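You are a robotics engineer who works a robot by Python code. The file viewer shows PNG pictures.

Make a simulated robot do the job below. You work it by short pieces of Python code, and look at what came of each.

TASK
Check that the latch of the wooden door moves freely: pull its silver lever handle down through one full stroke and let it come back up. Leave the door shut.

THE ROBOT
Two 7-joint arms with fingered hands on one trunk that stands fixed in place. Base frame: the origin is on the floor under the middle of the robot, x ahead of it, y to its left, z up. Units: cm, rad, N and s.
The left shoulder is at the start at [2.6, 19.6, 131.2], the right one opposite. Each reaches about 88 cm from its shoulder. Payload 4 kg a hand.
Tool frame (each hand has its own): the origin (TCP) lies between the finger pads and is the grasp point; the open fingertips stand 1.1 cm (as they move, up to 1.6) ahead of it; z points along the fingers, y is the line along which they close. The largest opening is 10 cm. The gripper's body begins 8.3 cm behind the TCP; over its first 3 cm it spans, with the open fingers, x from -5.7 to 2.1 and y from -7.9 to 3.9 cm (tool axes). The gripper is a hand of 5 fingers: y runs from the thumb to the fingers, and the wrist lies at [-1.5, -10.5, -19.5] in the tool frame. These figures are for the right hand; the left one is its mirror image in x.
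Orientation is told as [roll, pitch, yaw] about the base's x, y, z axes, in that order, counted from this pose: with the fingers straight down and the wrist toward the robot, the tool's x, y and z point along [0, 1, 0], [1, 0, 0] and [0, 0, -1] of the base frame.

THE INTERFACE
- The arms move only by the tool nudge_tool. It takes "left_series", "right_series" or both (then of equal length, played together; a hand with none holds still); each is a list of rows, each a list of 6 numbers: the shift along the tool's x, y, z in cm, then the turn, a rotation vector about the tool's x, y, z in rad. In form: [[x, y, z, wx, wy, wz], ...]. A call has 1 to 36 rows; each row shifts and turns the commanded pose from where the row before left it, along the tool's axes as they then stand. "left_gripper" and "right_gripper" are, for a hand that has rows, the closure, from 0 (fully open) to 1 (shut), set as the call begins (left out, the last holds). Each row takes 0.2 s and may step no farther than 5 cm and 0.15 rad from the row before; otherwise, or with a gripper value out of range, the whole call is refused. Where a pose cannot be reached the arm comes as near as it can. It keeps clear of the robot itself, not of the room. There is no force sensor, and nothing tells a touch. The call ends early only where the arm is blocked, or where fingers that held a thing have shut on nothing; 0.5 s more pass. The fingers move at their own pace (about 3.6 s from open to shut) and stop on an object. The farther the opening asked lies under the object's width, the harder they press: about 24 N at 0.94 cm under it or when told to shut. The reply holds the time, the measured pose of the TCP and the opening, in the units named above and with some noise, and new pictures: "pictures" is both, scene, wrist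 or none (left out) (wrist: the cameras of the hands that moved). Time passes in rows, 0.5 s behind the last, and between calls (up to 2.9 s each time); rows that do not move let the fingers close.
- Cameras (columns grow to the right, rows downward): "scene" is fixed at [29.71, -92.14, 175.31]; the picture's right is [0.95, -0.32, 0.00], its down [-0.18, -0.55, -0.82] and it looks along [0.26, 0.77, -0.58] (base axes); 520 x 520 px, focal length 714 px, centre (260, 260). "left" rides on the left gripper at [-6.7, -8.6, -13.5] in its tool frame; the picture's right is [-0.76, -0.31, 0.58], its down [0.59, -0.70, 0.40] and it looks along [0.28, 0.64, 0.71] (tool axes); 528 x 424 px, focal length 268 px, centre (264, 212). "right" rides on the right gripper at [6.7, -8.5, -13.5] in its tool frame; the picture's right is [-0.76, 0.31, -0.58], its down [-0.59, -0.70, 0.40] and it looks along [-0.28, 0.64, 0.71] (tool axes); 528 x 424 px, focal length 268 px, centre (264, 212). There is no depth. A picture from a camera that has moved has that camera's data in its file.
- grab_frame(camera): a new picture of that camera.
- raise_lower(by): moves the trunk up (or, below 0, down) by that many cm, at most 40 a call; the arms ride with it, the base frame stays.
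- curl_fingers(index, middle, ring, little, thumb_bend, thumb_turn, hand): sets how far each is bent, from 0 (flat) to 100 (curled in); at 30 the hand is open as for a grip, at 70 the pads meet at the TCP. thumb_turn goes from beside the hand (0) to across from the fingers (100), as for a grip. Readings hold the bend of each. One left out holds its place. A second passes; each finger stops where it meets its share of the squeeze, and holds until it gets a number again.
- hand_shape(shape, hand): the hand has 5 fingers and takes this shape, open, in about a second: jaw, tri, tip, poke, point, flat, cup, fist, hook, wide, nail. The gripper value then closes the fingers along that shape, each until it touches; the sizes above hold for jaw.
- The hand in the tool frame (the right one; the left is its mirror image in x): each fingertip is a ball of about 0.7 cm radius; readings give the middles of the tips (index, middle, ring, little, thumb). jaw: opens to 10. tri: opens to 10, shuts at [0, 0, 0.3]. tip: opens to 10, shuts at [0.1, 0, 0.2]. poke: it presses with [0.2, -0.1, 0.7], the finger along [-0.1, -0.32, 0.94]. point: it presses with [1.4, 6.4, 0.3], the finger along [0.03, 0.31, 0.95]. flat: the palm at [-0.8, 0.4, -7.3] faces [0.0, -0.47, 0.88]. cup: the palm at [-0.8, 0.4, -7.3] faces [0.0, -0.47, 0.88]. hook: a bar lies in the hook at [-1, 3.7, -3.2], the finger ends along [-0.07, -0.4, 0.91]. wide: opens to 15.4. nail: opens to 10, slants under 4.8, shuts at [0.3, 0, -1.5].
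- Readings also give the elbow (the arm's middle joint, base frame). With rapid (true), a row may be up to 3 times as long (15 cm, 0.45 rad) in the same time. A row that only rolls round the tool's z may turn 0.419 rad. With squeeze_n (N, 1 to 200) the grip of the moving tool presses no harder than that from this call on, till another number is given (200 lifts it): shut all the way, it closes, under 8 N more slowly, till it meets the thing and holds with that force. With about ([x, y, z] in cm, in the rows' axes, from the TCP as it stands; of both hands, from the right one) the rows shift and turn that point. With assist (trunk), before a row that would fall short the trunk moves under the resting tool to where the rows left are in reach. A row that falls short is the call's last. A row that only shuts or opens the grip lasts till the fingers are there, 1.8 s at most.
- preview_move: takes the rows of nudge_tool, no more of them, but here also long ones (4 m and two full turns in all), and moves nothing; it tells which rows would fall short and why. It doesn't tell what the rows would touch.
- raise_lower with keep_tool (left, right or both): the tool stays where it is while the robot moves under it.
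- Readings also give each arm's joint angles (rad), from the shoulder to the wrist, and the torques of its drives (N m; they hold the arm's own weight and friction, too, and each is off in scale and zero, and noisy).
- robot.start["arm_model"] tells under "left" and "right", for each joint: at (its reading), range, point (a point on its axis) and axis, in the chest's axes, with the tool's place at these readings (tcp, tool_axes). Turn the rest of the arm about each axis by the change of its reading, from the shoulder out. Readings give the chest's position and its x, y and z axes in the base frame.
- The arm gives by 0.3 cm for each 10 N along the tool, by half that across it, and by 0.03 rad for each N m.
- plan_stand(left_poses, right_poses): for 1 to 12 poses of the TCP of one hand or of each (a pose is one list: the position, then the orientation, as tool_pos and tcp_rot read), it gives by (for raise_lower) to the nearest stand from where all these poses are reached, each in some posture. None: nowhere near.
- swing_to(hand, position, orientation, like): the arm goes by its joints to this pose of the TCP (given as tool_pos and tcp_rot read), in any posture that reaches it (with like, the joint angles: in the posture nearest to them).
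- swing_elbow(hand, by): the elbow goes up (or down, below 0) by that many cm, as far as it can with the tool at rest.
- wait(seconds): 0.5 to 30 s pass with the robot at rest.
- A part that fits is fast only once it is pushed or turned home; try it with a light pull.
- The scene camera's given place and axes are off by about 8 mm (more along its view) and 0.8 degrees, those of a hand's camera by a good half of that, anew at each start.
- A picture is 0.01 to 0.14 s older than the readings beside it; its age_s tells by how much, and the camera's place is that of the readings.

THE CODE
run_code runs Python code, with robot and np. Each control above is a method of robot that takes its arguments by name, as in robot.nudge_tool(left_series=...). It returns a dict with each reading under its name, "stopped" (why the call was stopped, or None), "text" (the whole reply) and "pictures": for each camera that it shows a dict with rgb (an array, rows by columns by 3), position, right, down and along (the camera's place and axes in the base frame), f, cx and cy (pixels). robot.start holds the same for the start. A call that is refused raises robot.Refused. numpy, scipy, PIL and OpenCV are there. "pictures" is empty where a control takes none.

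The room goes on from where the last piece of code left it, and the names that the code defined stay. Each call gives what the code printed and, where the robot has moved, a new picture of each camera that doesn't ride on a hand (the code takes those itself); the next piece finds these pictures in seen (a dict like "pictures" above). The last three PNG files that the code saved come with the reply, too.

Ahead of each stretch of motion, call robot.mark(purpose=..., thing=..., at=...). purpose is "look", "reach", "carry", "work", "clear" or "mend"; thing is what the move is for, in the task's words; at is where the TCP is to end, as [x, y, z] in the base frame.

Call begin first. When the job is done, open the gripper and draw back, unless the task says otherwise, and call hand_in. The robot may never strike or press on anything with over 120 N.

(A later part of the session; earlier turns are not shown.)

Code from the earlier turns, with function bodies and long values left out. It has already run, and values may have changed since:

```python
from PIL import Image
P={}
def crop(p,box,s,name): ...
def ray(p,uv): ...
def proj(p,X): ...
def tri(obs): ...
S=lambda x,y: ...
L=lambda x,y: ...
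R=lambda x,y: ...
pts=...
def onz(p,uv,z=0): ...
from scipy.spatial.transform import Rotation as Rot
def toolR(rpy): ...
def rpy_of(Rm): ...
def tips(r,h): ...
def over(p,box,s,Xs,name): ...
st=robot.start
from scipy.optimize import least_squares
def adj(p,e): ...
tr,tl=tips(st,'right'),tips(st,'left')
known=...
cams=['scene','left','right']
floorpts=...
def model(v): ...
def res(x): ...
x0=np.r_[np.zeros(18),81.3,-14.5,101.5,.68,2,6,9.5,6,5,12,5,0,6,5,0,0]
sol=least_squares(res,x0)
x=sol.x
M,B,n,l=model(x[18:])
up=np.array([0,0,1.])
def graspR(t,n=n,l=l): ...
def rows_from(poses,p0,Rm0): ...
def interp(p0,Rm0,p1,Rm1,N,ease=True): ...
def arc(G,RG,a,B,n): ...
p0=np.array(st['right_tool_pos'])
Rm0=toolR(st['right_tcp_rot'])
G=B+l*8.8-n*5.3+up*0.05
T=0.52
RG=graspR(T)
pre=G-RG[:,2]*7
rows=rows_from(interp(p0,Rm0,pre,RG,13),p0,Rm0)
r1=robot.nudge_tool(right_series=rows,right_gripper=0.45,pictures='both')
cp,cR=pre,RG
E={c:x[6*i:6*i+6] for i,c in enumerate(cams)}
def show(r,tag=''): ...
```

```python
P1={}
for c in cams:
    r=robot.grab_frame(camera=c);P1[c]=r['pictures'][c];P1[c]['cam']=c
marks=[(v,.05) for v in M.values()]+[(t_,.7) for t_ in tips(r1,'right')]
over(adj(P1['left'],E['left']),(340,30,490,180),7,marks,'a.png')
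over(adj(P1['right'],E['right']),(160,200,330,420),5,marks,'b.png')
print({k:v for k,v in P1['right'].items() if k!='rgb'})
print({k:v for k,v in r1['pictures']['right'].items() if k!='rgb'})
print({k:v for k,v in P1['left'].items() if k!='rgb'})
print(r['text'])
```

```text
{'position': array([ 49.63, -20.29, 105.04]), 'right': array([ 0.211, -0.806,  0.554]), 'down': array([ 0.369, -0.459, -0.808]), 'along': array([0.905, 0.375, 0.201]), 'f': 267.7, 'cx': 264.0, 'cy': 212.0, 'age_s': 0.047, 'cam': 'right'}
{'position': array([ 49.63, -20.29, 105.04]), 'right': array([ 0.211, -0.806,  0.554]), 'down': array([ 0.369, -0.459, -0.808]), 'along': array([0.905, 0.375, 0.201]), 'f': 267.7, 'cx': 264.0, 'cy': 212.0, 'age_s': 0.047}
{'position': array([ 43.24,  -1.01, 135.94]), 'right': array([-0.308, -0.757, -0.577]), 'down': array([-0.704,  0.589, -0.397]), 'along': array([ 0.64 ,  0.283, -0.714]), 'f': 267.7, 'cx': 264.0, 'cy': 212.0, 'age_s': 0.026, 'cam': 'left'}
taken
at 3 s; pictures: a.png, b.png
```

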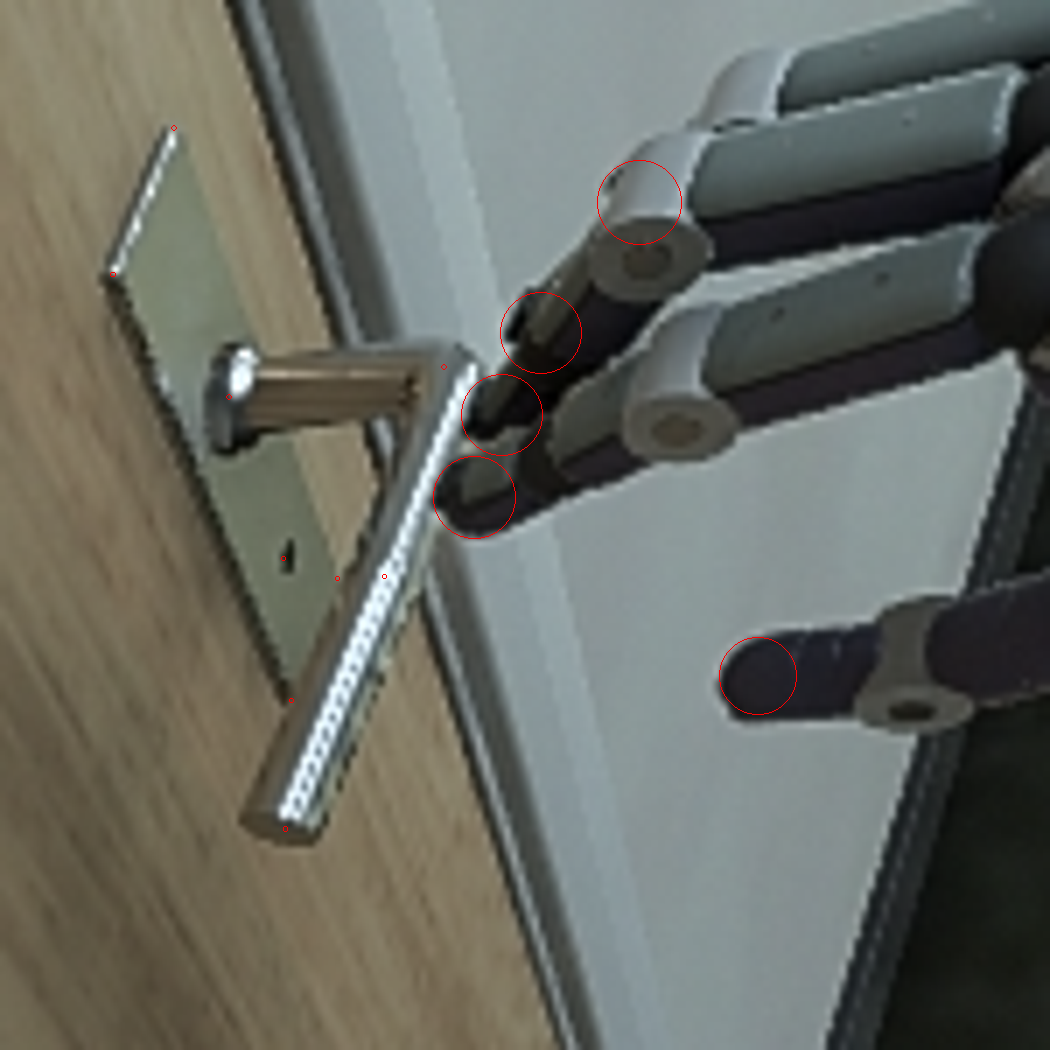

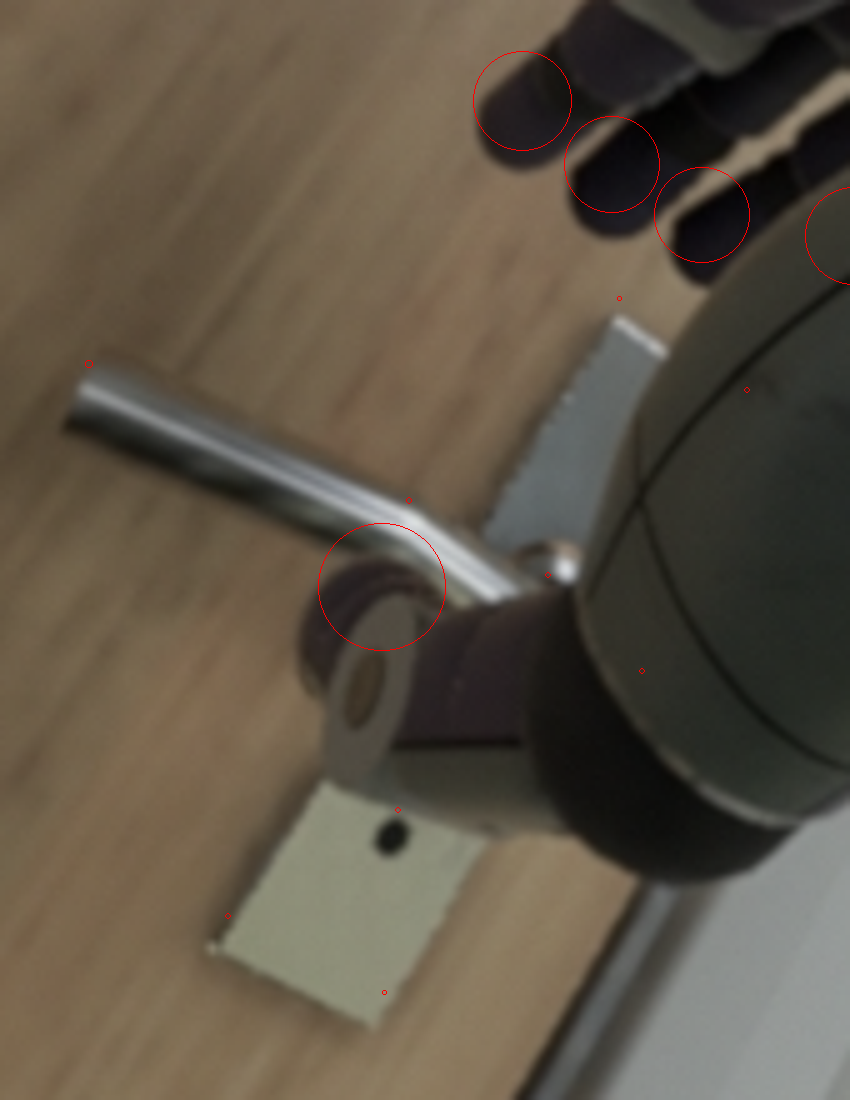

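```python
R1=lambda x,y:(P1['right'],np.array([160+x/5,200+y/5]))
L1=lambda x,y:(P1['left'],np.array([340+x/7,30+y/7]))
pts['TL'].append(R1(616,317));pts['BL'].append(R1(213,948));pts['BR'].append(R1(372,1028));pts['key'].append(R1(392,837));pts['tip'].append(R1(82,393));pts['mid'].append(R1(400,527))
t1=tips(r1,'right')
known+=[(*R1(524,121),t1[0]),(*R1(616,190),t1[1]),(*R1(714,240),t1[2]),(*R1(370,620),t1[4]),(*L1(476,498),t1[0]),(*L1(760,678),t1[4]),(*L1(505,413),t1[1])]
def adj(p,e):
    M=np.array([p['right'],p['down'],p['along']]).T
    M2=M@Rot.from_rotvec(e[3:6]).as_matrix()
    q=dict(p);q['position']=p['position']+M@e[:3];q['right'],q['down'],q['along']=M2.T
    if len(e)>6:q['f']=p['f']*(1+e[6])
    return q
def res2(x,sf):
    E={c:x[7*i:7*i+7] for i,c in enumerate(cams)};v=x[21:]
    M,B,n,l=model(v);r=[]
    for c in cams:
        s=1 if c=='scene' else .6
        r+=list(E[c][:3]/(np.array([.6,.6,1.])*s))+list(E[c][3:6]/(0.011*s))+[E[c][6]/sf]
    for k,o in pts.items():
        for p,uv in o: r+=list((proj(adj(p,E[p['cam']]),M[k])-uv)/(1.5 if k in('elb','mid') else 0.6))
    for p,uv,X in known: r+=list((proj(adj(p,E[p['cam']]),X)-uv)/1.3)
    for p,uv in floorpts:
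        X=onz(adj(p,E[p['cam']]),uv,0.8); r.append(((X-B)@n-0.5)/0.5)
    return np.array(r)
for sf in [1e-4,0.015]:
    s2=least_squares(res2,np.r_[np.zeros(21),x[18:]],args=(sf,));x2=s2.x
    print(s2.cost);print(x2[:21].reshape(3,7));print(x2[21:]);print(np.sqrt(np.diag(np.linalg.inv(s2.jac.T@s2.jac)))[21:])
print(s2.fun.round(1))
```

```text
29.295401797481514
[[-0.644 -0.435  0.751  0.004 -0.003 -0.001  0.   ]
 [ 0.599 -0.035 -0.444 -0.002  0.001 -0.007  0.   ]
 [ 0.18  -0.406  0.757 -0.005 -0.006  0.002  0.   ]]
[ 80.593 -14.74  102.083   0.686   1.996   5.792   8.967   5.633   4.979  11.528   5.067  -0.394   5.992   5.584   0.48    0.004]
[0.123 0.059 0.1   0.006 0.027 0.078 0.088 0.086 0.172 0.079 0.106 0.094 0.129 0.19  0.138 0.159]
28.878307998913925
[[-0.628 -0.493  0.355  0.003 -0.003 -0.001  0.005]
 [ 0.586 -0.03  -0.468 -0.002  0.002 -0.007  0.001]
 [ 0.193 -0.405  0.624 -0.005 -0.006  0.002  0.004]]
[ 80.564 -14.734 102.084   0.685   1.994   5.792   8.956   5.624   4.971  11.509   5.067  -0.401   5.972   5.582   0.478  -0.007]
[0.127 0.06  0.101 0.006 0.027 0.078 0.089 0.087 0.172 0.083 0.109 0.096 0.131 0.19  0.138 0.16 ]
[-1.  -0.8  0.4  0.3 -0.3 -0.1  0.3  1.6 -0.1 -0.8 -0.3  0.2 -1.1  0.1  0.5 -1.1  1.  -0.7 -1.   0.3  0.3 -0.4 -0.5  0.3 -0.   0.1  0.1  0.1  0.4
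 -0.2  0.4 -0.2  0.3  0.4 -0.5 -0.7 -0.1 -1.2  0.4  0.6  0.4 -0.3 -0.2 -0.5  0.9  0.6 -0.4  0.8 -0.2 -1.3  0.6  0.3 -0.3 -0.6 -0.   0.2 -0.4 -0.3
 -0.4  0.5  1.7  1.7  1.3  1.4 -0.  -0.  -1.5 -0.7 -0.4 -1.3  0.3 -0.8 -0.8  1.  -0.2  0.2  0.1  0.3  0.1 -0.4 -0.4  0.1  0.1 -0.3 -0.1 -0.6 -0.6
 -0.3 -0.1 -0.2 -0.1  0.3  1.9  0.3  1.5  1.   1.6  0.3  0.2 -0.3  0.1  0.3 -0.1 -0.4 -1.1 -0.4 -1.7 -1.4 -1.4  0.7 -0.5  0.1 -0.2  0.1 -0.3 -0.
 -0.   0.  -0.   0.4 -0.3 -0.   0.1]
at 3 s; pictures: none, as the robot has not moved
```

```python
E={c:x2[7*i:7*i+7] for i,c in enumerate(cams)}
M,B,n,l=model(x2[21:])
RG=graspR(T,n,l)
G=B+l*9.0-n*5.28+up*0.0+RG[:,2]*0.15
robot.mark(purpose='reach',thing='silver lever handle',at=[float(a) for a in G])
rows=rows_from(interp(cp,cR,G,RG,5),cp,cR)
r2=robot.nudge_tool(right_series=rows,right_gripper=0.62)
cp,cR=G,RG
def rd(r):
    print(r['time_s'],r['stopped'])
    for k in ['right_tool_pos','right_tcp_rot','right_width','right_bend','right_fingertips','right_joint angles','right_joint torques']:print(' ',k,r[k])
    d=np.array(r['right_tool_pos'])-cp
    print('  err n,l,up',np.array([d@n,d@l,d[2]]),'rot err',Rot.from_matrix(cR.T@toolR(r['right_tcp_rot'])).as_rotvec())
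rd(r2)
r3=robot.nudge_tool(right_series=[[0]*6],right_gripper=1.0)
rd(r3)
def look(r,a=0):
    Q={}
    for c in cams:
        Q[c]=robot.grab_frame(camera=c)['pictures'][c];Q[c]['cam']=c
    marks=[(arc(v,np.eye(3),a,B,n)[0] if k in('tip','mid','elb') else v,.05) for k,v in M.items()]+[(t_,.7) for t_ in tips(r,'right')]
    over(adj(Q['left'],E['left']),(340,30,490,180),6,marks,'a.png')
    over(adj(Q['right'],E['right']),(130,160,370,424),4,marks,'b.png')
    over(adj(Q['scene'],E['scene']),(310,260,470,400),6,marks,'c.png')
    return Q
Q3=look(r3)
```

```text
4.6 None
  right_tool_pos [70.77, -10.98, 102.06]
  right_tcp_rot [0.0, -1.05, 0.683]
  right_width 3.79
  right_bend [55.0, 55.0, 54.0, 55.0, 55.0, 100.0]
  right_fingertips [[0.58, 2.58, 0.35], [-1.08, 2.61, 0.4], [-2.66, 2.69, 0.17], [-4.3, 2.77, -1.2], [0.0, -2.7, 0.29]]
  right_joint angles [0.981, 0.614, -1.349, 1.073, 0.761, 0.524, 0.41]
  right_joint torques [19.08, 2.06, 6.47, 2.4, 0.15, 1.08, -0.05]
  err n,l,up [-0.062  0.102  0.05 ] rot err [ 0.001 -0.002  0.001]
6.6 None
  right_tool_pos [70.82, -11.05, 102.0]
  right_tcp_rot [-0.01, -1.047, 0.693]
  right_width 1.14
  right_bend [67.0, 66.0, 65.0, 68.0, 65.0, 100.0]
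  right_fingertips [[0.6, 1.26, 0.31], [-1.11, 1.21, 0.25], [-2.69, 1.3, 0.06], [-4.16, 1.11, -1.09], [-0.02, -1.24, 0.16]]
  right_joint angles [0.976, 0.618, -1.346, 1.084, 0.759, 0.518, 0.401]
  right_joint torques [19.05, 5.35, 7.29, 1.84, 0.61, 1.57, 0.14]
  err n,l,up [-0.068  0.016 -0.01 ] rot err [ 0.004 -0.003 -0.004]
at 7 s; pictures: scene, a.png, b.png, c.png
```

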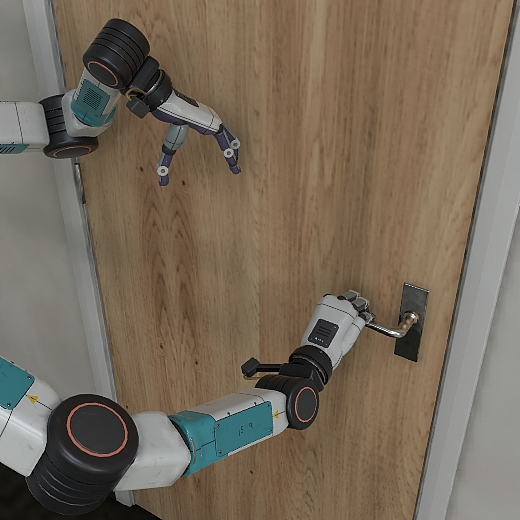

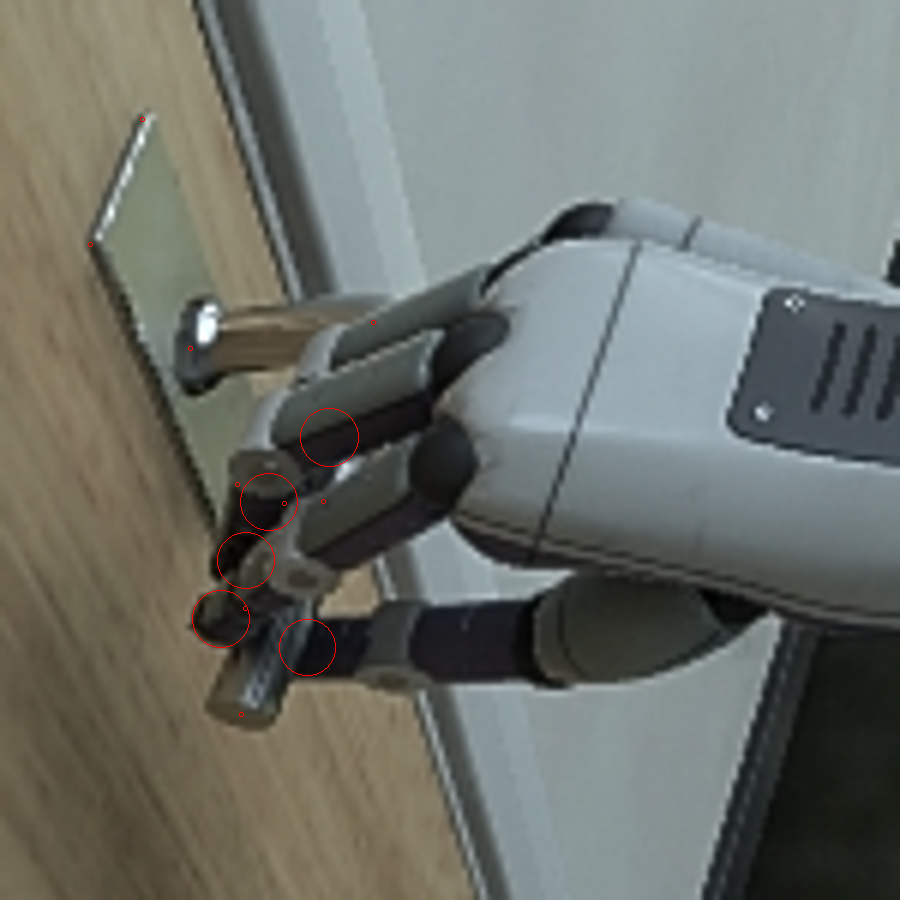

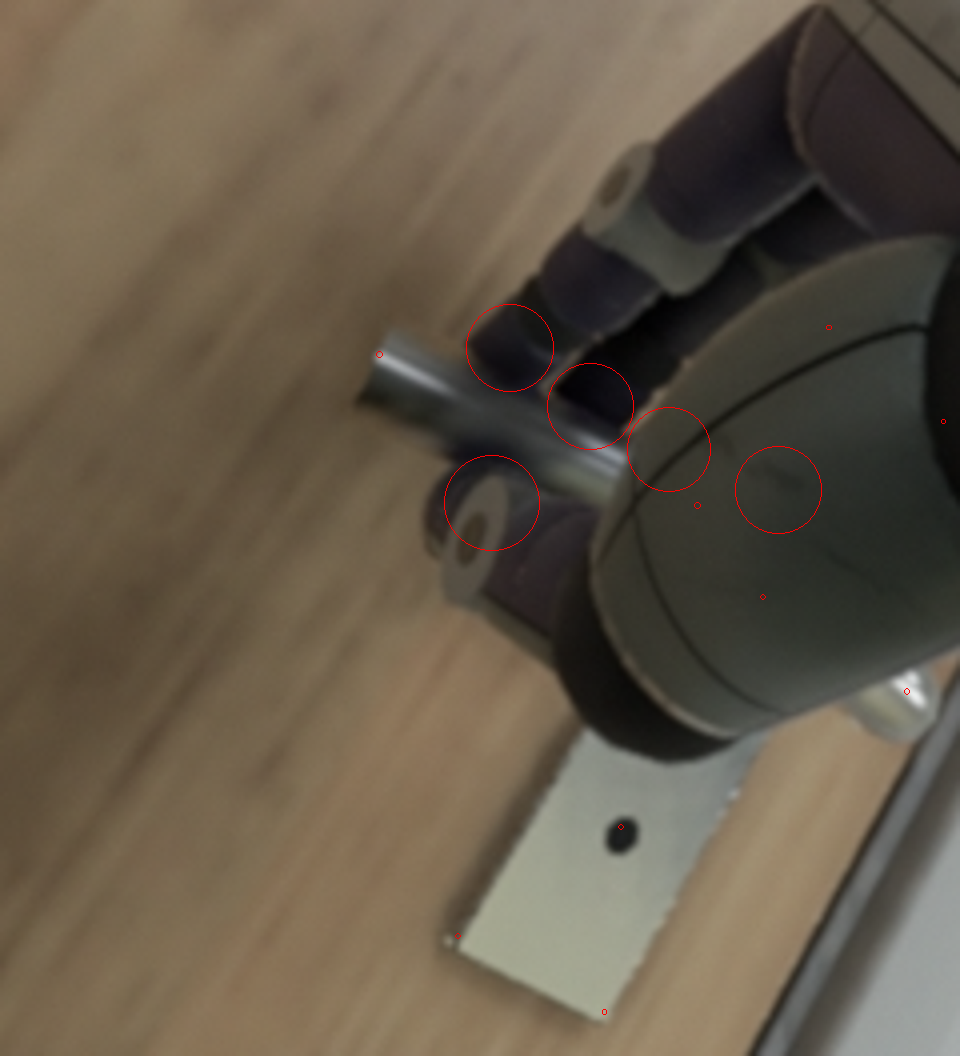

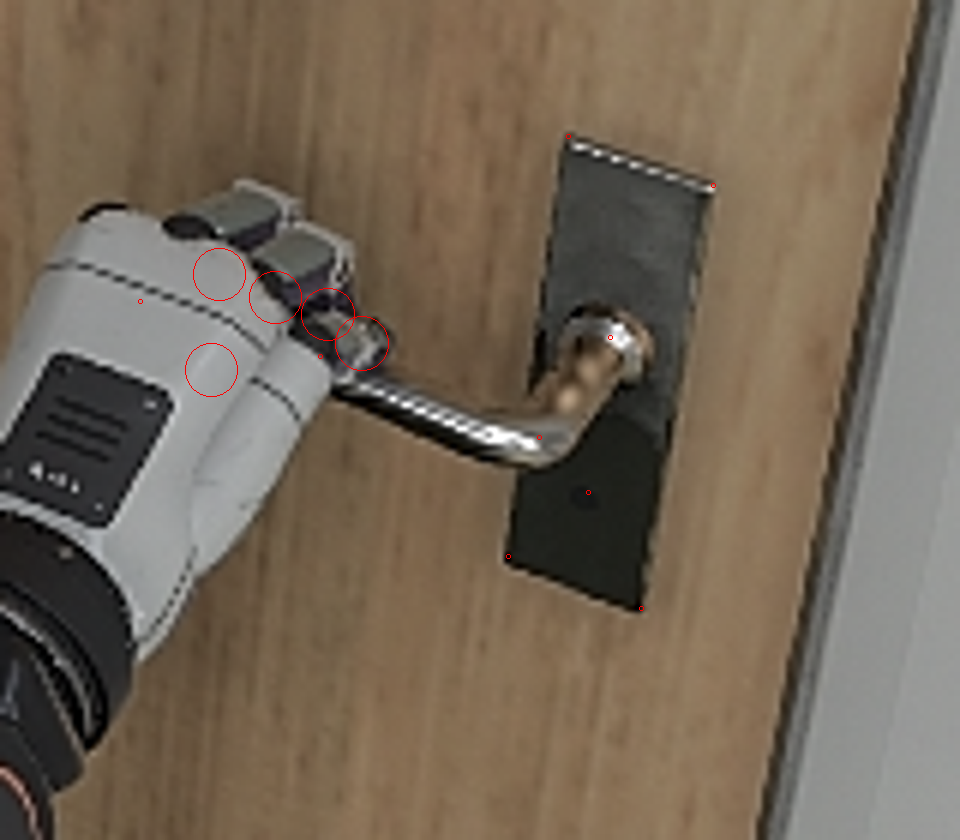

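```python
AM=robot.start['arm_model']['right']
def jac(r):
    q=np.array(r['right_joint angles'])-AM['at'];pt=np.array(AM['point'],float);ax=np.array(AM['axis'],float);tcp=np.array(AM['tcp'],float)
    for i in range(7):
        Q=Rot.from_rotvec(ax[i]/np.linalg.norm(ax[i])*q[i]).as_matrix()
        pt[i+1:]=pt[i]+(pt[i+1:]-pt[i])@Q.T;ax[i+1:]=ax[i+1:]@Q.T;tcp=pt[i]+Q@(tcp-pt[i])
    C=np.array(r['chest axes']).T
    return np.array([C@np.cross(ax[i],tcp-pt[i])/100 for i in range(7)]),ax@C.T
ang=0.0
def turn(a,N,**kw):
    global cp,cR,ang
    ss=[(i/N) for i in range(1,N+1)];ss=[.5*s+.5*(3*s*s-2*s**3) for s in ss]
    poses=[arc(G,RG,ang+(a-ang)*s,B,n) for s in ss]
    robot.mark(purpose='work',thing='silver lever handle',at=[float(v) for v in poses[-1][0]])
    r=robot.nudge_tool(right_series=rows_from(poses,cp,cR),**kw)
    cp,cR=poses[-1];ang=a;rd(r)
    d=np.array(r['right_tool_pos'])-B
    print('  tcp angle',np.arctan2(-d[2],d@l)-np.arctan2(-(G-B)[2],(G-B)@l),'radius',np.hypot(d[2],d@l))
    J,_=jac(r);tg=-up*np.cos(a)-l*np.sin(a)
    print('  torque per 10N tangential',J@tg*10)
    return r
r4=turn(0.45,6)
Q4=look(r4,ang)
```

```text
8.2 None
  right_tool_pos [71.45, -11.56, 98.3]
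  right_tcp_rot [-0.771, -0.899, 1.339]
  right_width 0.98
  right_bend [66.0, 66.0, 66.0, 69.0, 65.0, 100.0]
  right_fingertips [[0.4, 1.3, 0.29], [-1.11, 1.21, 0.25], [-2.72, 1.34, 0.02], [-4.19, 1.07, -1.2], [0.18, -1.14, 0.21]]
  right_joint angles [0.944, 0.552, -1.337, 0.935, 0.585, 0.625, 0.101]
  right_joint torques [15.39, 3.69, 4.82, 0.6, 0.33, -0.01, 0.01]
  err n,l,up [0.097 0.151 0.198] rot err [-0.003  0.004 -0.001]
  tcp angle 0.42302097265947963 radius 9.05169828117683
  torque per 10N tangential [-5.299  3.116 -2.715 -3.77  -0.261 -2.202 -0.149]
at 8 s; pictures: scene, a.png, b.png, c.png
```

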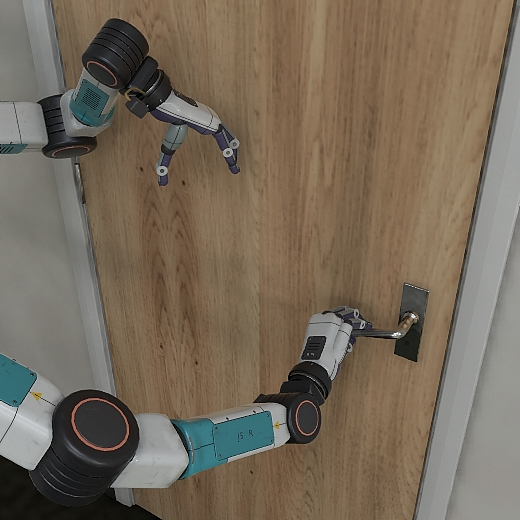

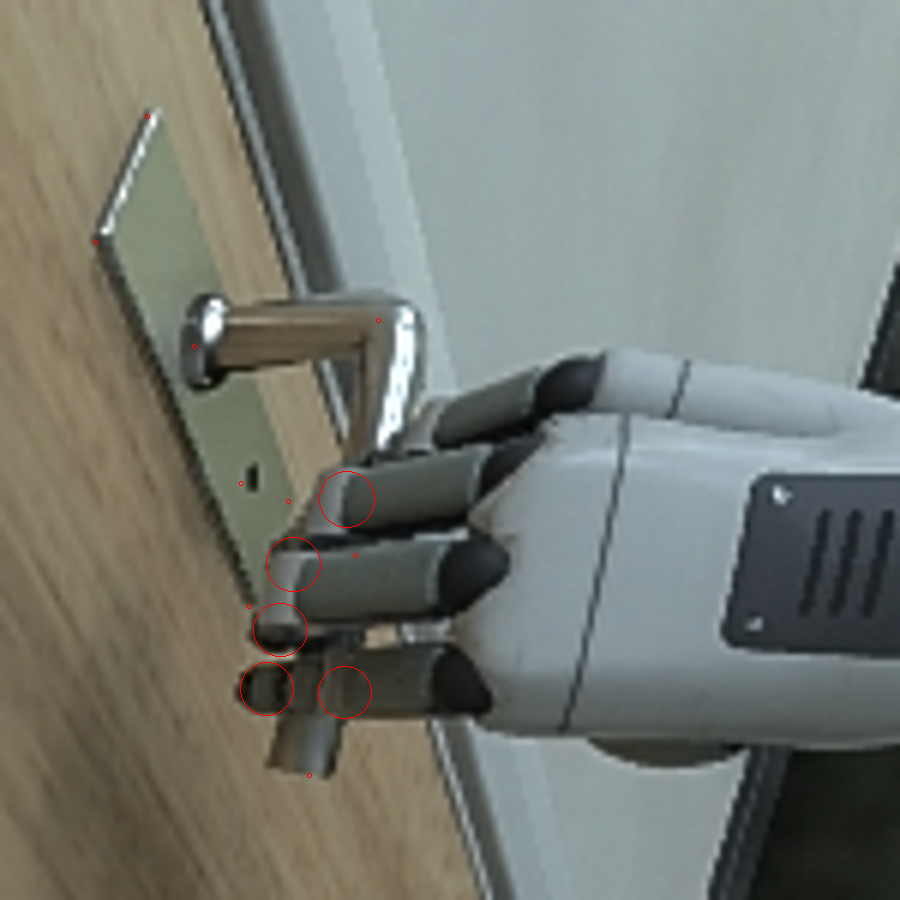

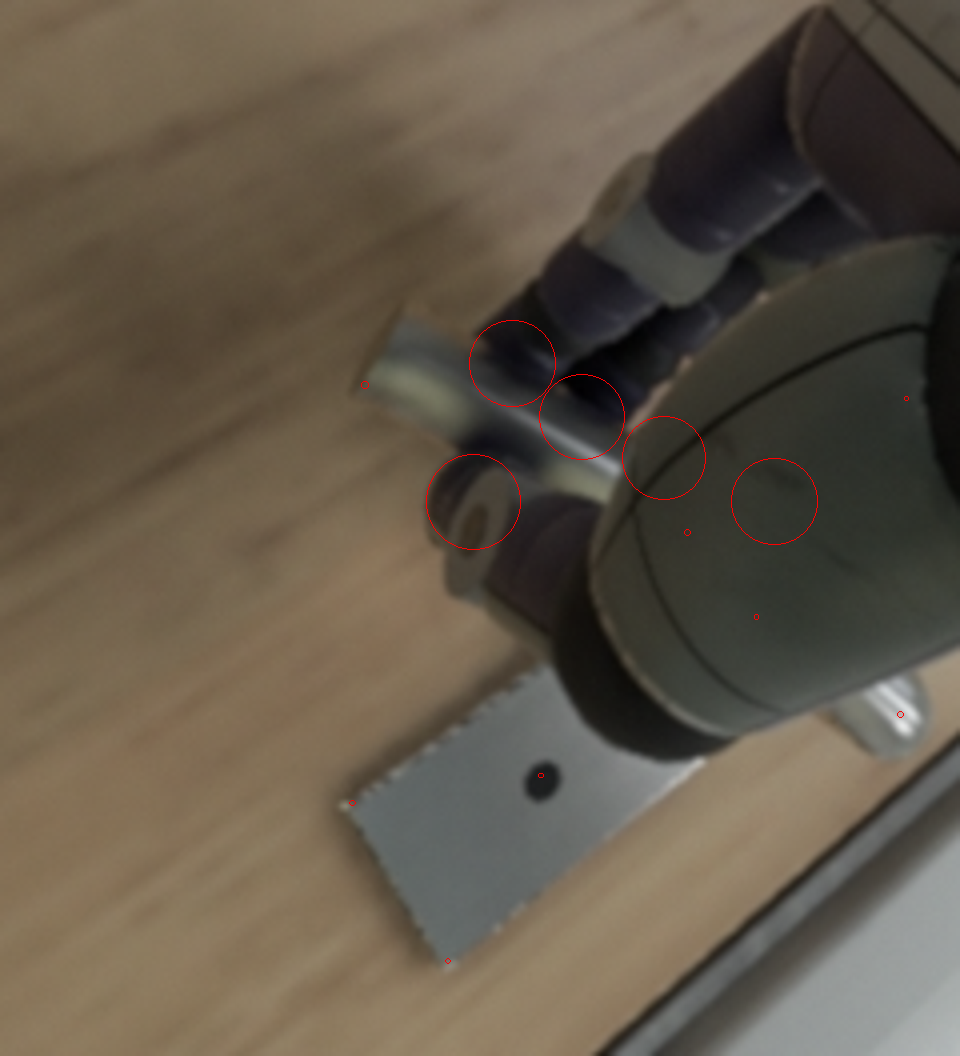

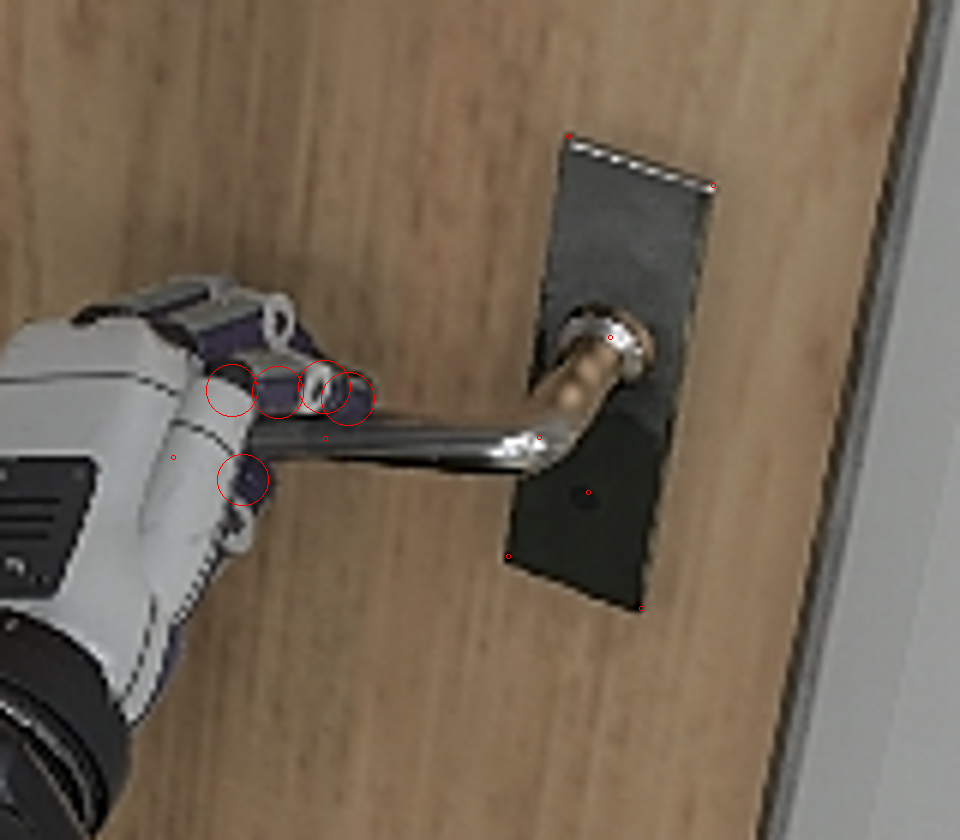

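```python
log=[r4]
while ang<0.9:
    r=turn(ang+0.12,2);log.append(r)
    d=np.array(r['right_tool_pos'])-B
    lag=ang-(np.arctan2(-d[2],d@l)-np.arctan2(-(G-B)[2],(G-B)@l))
    dt=np.array(r['right_joint torques'])-np.array(log[-2]['right_joint torques'])
    if r['stopped'] or lag>0.055 or dt[5]<-1.0 or dt[0]<-3: break
print(ang,lag)
Q5=look(r,ang)
```

```text
9.2 None
  right_tool_pos [71.83, -11.95, 97.36]
  right_tcp_rot [-0.916, -0.816, 1.449]
  right_width 0.97
  right_bend [66.0, 67.0, 66.0, 69.0, 66.0, 100.0]
  right_fingertips [[0.51, 1.19, 0.38], [-1.11, 1.21, 0.25], [-2.72, 1.34, 0.02], [-4.24, 1.11, -1.09], [0.18, -1.14, 0.21]]
  right_joint angles [0.941, 0.529, -1.339, 0.881, 0.534, 0.656, 0.019]
  right_joint torques [16.38, 4.59, 5.33, 0.68, 0.65, -0.19, -0.05]
  err n,l,up [0.145 0.143 0.195] rot err [-0.003  0.002 -0.006]
  tcp angle 0.5431601582284001 radius 9.016911220387117
  torque per 10N tangential [-4.669  3.747 -2.128 -4.079 -0.162 -2.214 -0.147]
10.2 None
  right_tool_pos [72.12, -12.53, 96.53]
  right_tcp_rot [-1.034, -0.732, 1.531]
  right_width 0.96
  right_bend [66.0, 67.0, 66.0, 69.0, 66.0, 100.0]
  right_fingertips [[0.53, 1.26, 0.25], [-1.11, 1.21, 0.25], [-2.72, 1.34, 0.02], [-4.24, 1.11, -1.09], [0.18, -1.14, 0.21]]
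  right_joint angles [0.939, 0.504, -1.339, 0.819, 0.489, 0.695, -0.059]
  right_joint torques [16.97, 4.79, 5.66, -0.67, 0.83, -0.34, -0.05]
  err n,l,up [0.003 0.154 0.232] rot err [-0.004  0.    -0.004]
  tcp angle 0.6591472669572411 radius 8.973156155423474
  torque per 10N tangential [-3.969  4.322 -1.523 -4.31  -0.049 -2.213 -0.147]
11.0 None
  right_tool_pos [72.43, -12.77, 96.04]
  right_tcp_rot [-1.138, -0.642, 1.603]
  right_width 1.04
  right_bend [65.0, 66.0, 66.0, 70.0, 66.0, 100.0]
  right_fingertips [[0.59, 1.46, 0.31], [-1.09, 1.25, 0.4], [-2.72, 1.34, 0.02], [-4.37, 0.98, -1.12], [0.08, -0.99, 0.09]]
  right_joint angles [0.941, 0.476, -1.34, 0.75, 0.445, 0.738, -0.136]
  right_joint torques [14.21, 6.98, 3.99, -2.09, 0.6, -1.47, -0.16]
  err n,l,up [0.091 0.514 0.526] rot err [-0.012  0.001 -0.005]
  tcp angle 0.7282490981798668 radius 8.997923208868897
  torque per 10N tangential [-3.213  4.843 -0.933 -4.459  0.073 -2.199 -0.147]
0.81 0.08175090182013323
at 11 s; pictures: scene, a.png, b.png, c.png
```

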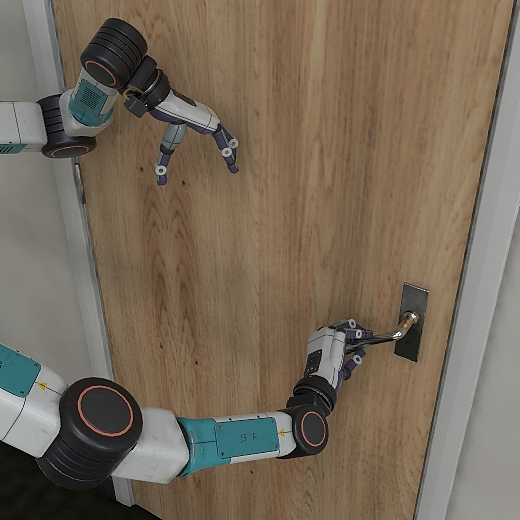

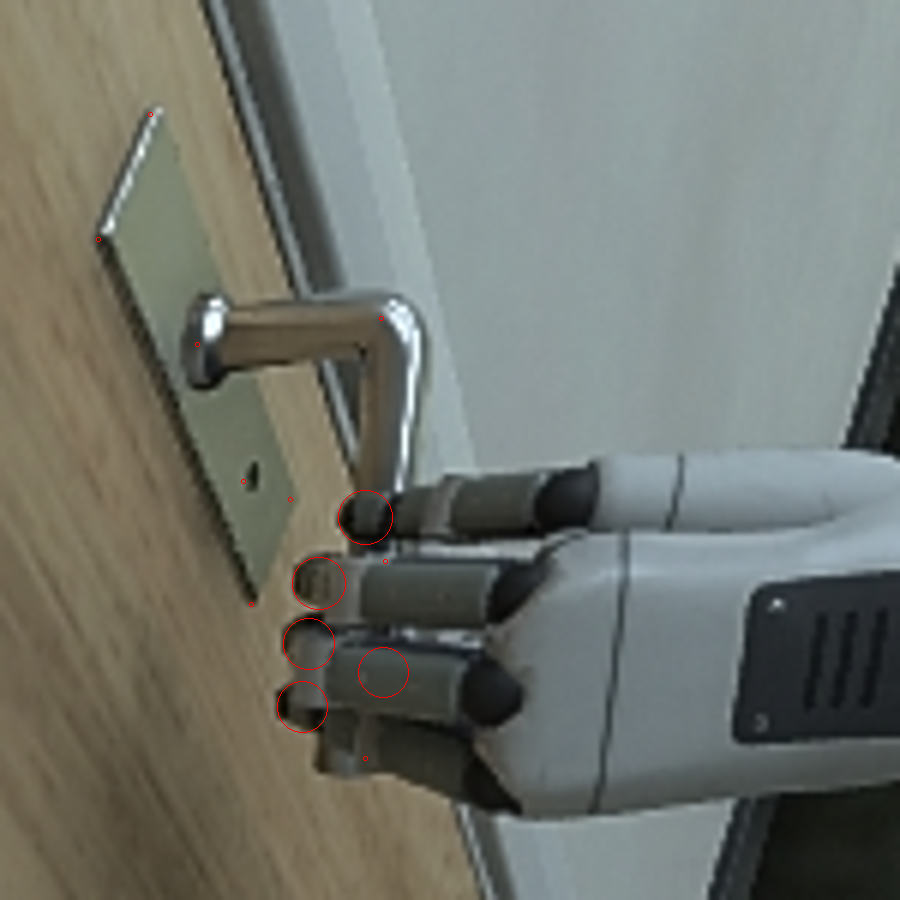

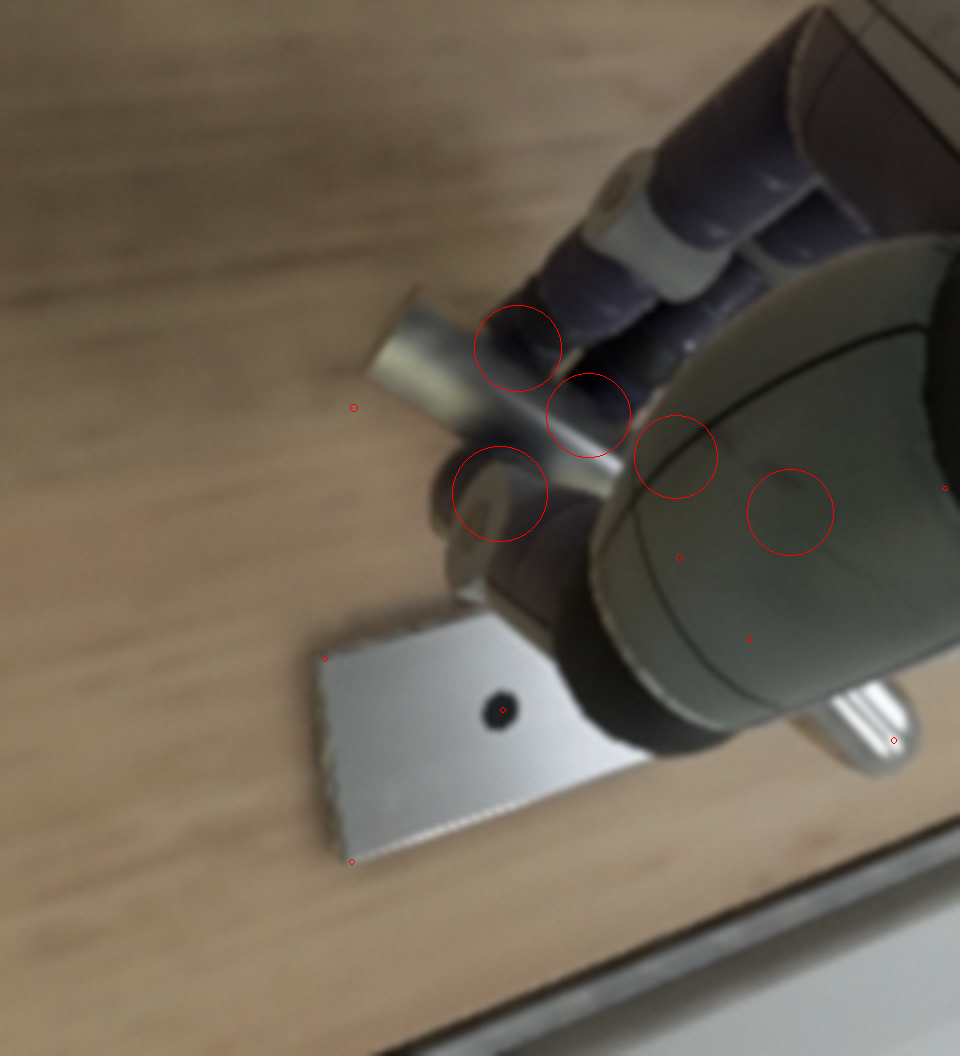

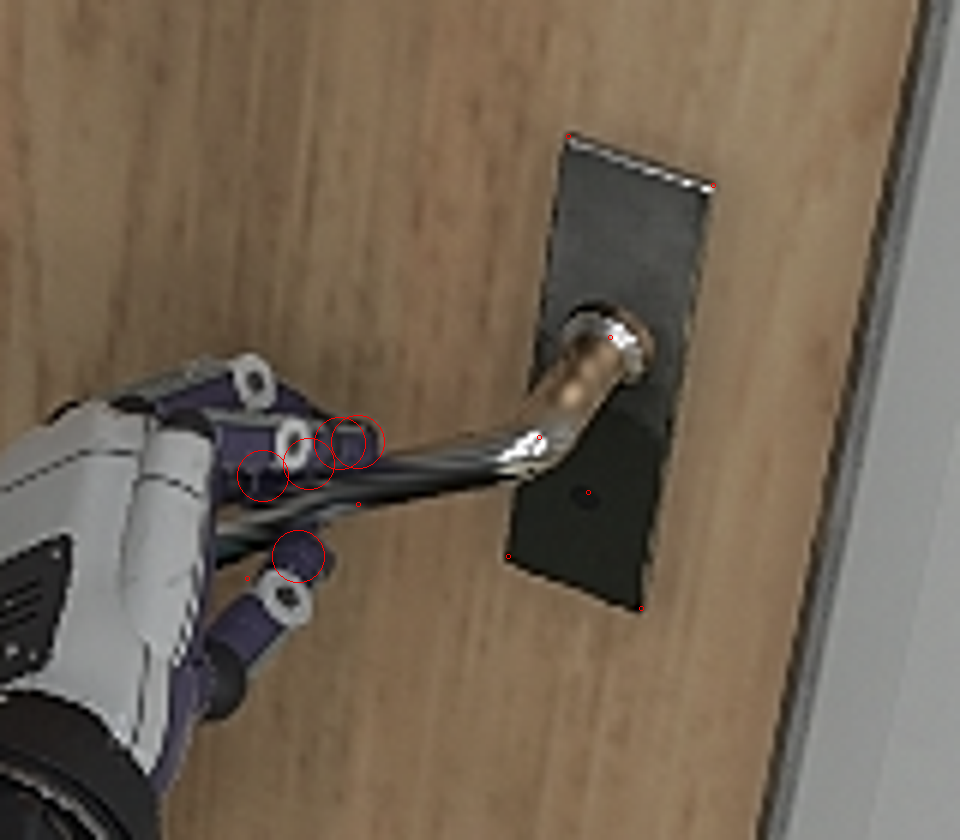

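```python
r6=turn(0.91,2)
Q6=look(r6,0.70)
ims=[Image.fromarray(np.array(Q['scene']['rgb']).astype('uint8')).crop((335,300,430,380)).resize((760,640),Image.BICUBIC) for Q in (Q5,Q6)]
W=Image.new('RGB',(1520,640));W.paste(ims[0],(0,0));W.paste(ims[1],(760,0));W.save('a.png')
```

```text
11.8 None
  right_tool_pos [72.77, -12.89, 95.73]
  right_tcp_rot [-1.212, -0.571, 1.647]
  right_width 0.99
  right_bend [66.0, 70.0, 69.0, 70.0, 68.0, 100.0]
  right_fingertips [[0.65, 1.23, 0.24], [-1.07, 0.83, 0.17], [-2.68, 0.85, -0.1], [-4.36, 0.92, -1.24], [0.15, -0.45, 0.02]]
  right_joint angles [0.948, 0.447, -1.342, 0.682, 0.41, 0.777, -0.192]
  right_joint torques [11.41, 9.94, 2.16, -4.9, 0.29, -2.96, -0.25]
  err n,l,up [0.279 0.893 0.797] rot err [-0.018  0.     0.003]
  tcp angle 0.7768332143092747 radius 8.98860426024772
  torque per 10N tangential [-2.561  5.24  -0.469 -4.522  0.179 -2.178 -0.149]
at 12 s; pictures: scene, b.png, c.png, a.png
```

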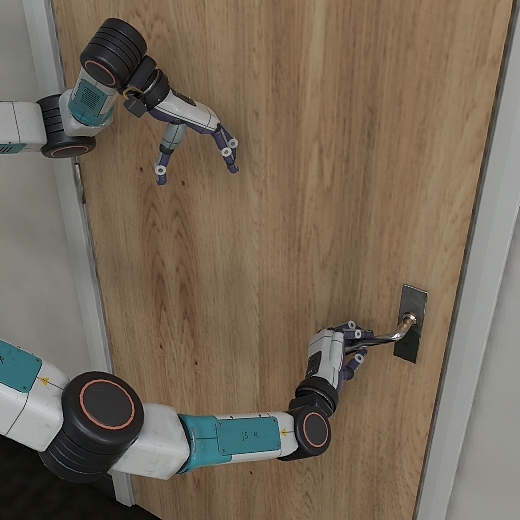

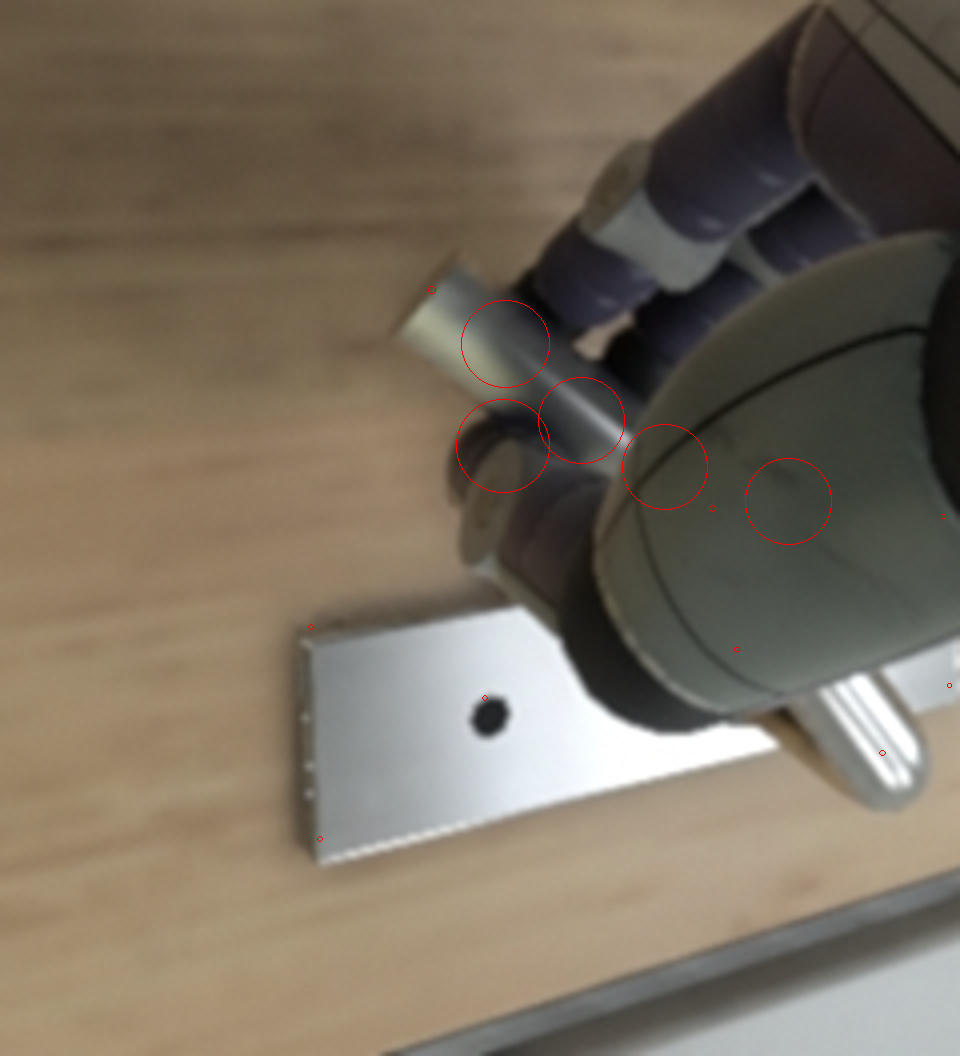

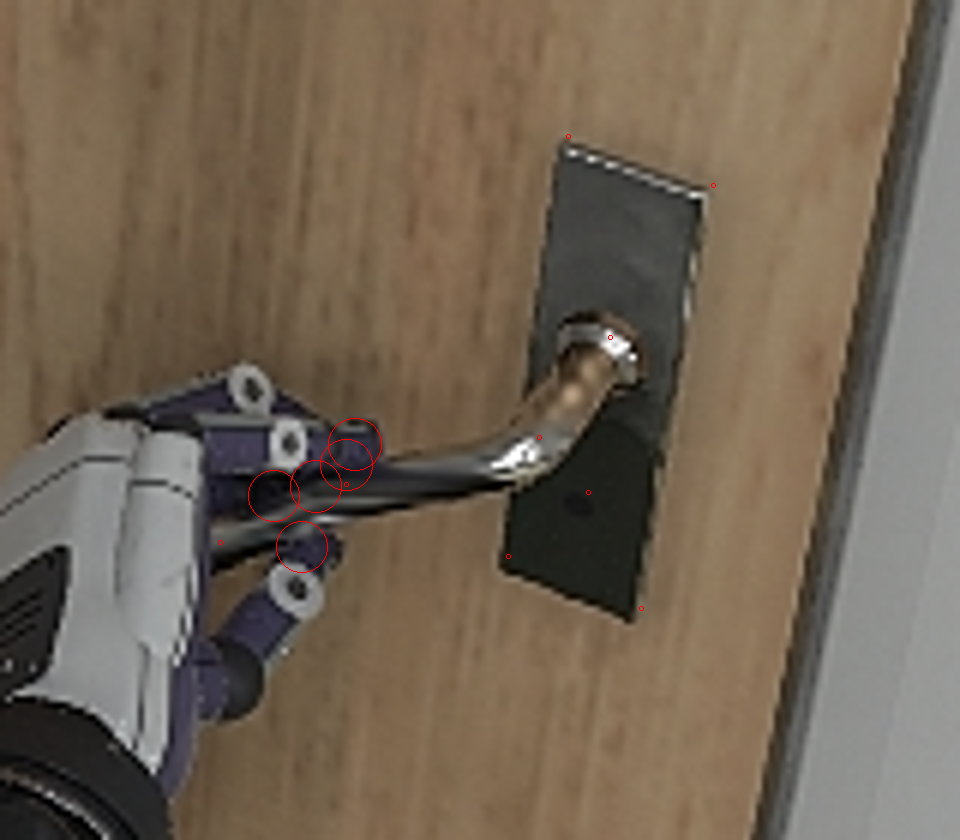

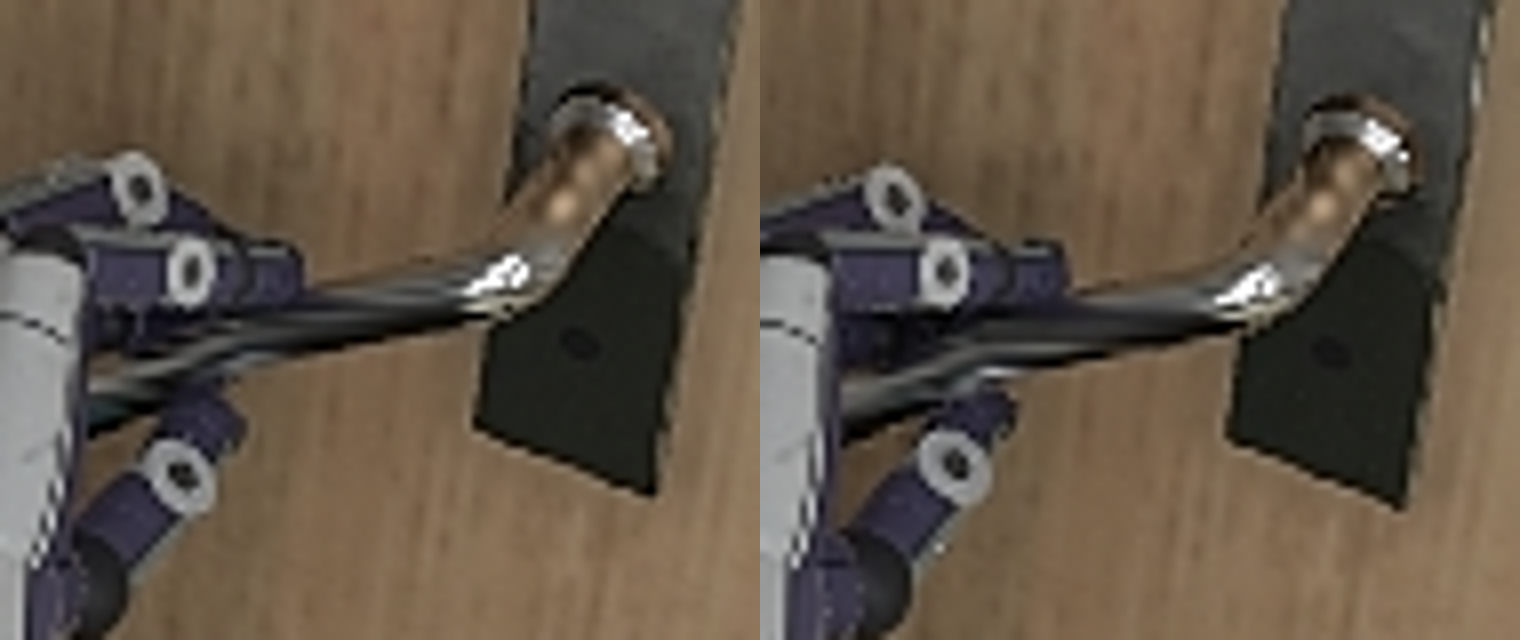

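```python
import cv2
def doorshift(Q):
    g=lambda p:cv2.cvtColor(np.array(p['rgb']).astype('uint8'),cv2.COLOR_RGB2GRAY).astype('float32')
    a=g(P['scene'])[240:305,385:445];b=g(Q['scene'])[240:305,385:445]
    w=np.eye(2,3,dtype='float32')
    _,w=cv2.findTransformECC(a,b,w,cv2.MOTION_TRANSLATION,(3,200,1e-6),None,3)
    s=w[:,2];X=M['TL'];k=proj(P['scene'],X-n)-proj(P['scene'],X)
    return s,float(s@k/(k@k))
for Q in (Q3,Q4,Q5,Q6):print(doorshift(Q))
push=0.0
def turn2(a,pu,N,**kw):
    global cp,cR,ang,push
    ss=[(i/N) for i in range(1,N+1)];ss=[.5*s+.5*(3*s*s-2*s**3) for s in ss]
    poses=[arc(G+n*(push+(pu-push)*s),RG,ang+(a-ang)*s,B,n) for s in ss]
    robot.mark(purpose='work',thing='silver lever handle',at=[float(v) for v in poses[-1][0]])
    r=robot.nudge_tool(right_series=rows_from(poses,cp,cR),**kw)
    cp,cR=poses[-1];ang=a;push=pu;rd(r);return r
r7=turn2(0.68,0.75,4)
Q7=look(r7,0.64);print(doorshift(Q7))
```

```text
(array([-0.408,  0.644], dtype=float32), 0.1851098126856148)
(array([-0.28,  0.62], dtype=float32), 0.16114970510126095)
(array([-0.257,  0.735], dtype=float32), 0.17980158457674084)
(array([-1.189,  1.752], dtype=float32), 0.5156898736778844)
12.9 None
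  right_tool_pos [72.66, -12.14, 96.45]
  right_tcp_rot [-1.024, -0.735, 1.524]
  right_width 0.94
  right_bend [66.0, 71.0, 69.0, 68.0, 68.0, 100.0]
  right_fingertips [[0.65, 1.23, 0.24], [-1.01, 0.75, 0.17], [-2.68, 0.85, -0.1], [-4.23, 1.3, -1.05], [0.01, -0.55, 0.04]]
  right_joint angles [0.948, 0.475, -1.337, 0.771, 0.468, 0.707, -0.03]
  right_joint torques [18.14, 3.29, 4.89, 0.4, 0.53, 0.21, -0.06]
  err n,l,up [-0.082  0.057  0.083] rot err [-0.002  0.001 -0.008]
(array([-0.363,  1.001], dtype=float32), 0.2466723856961758)
at 13 s; pictures: scene, a.png, b.png, c.png
```

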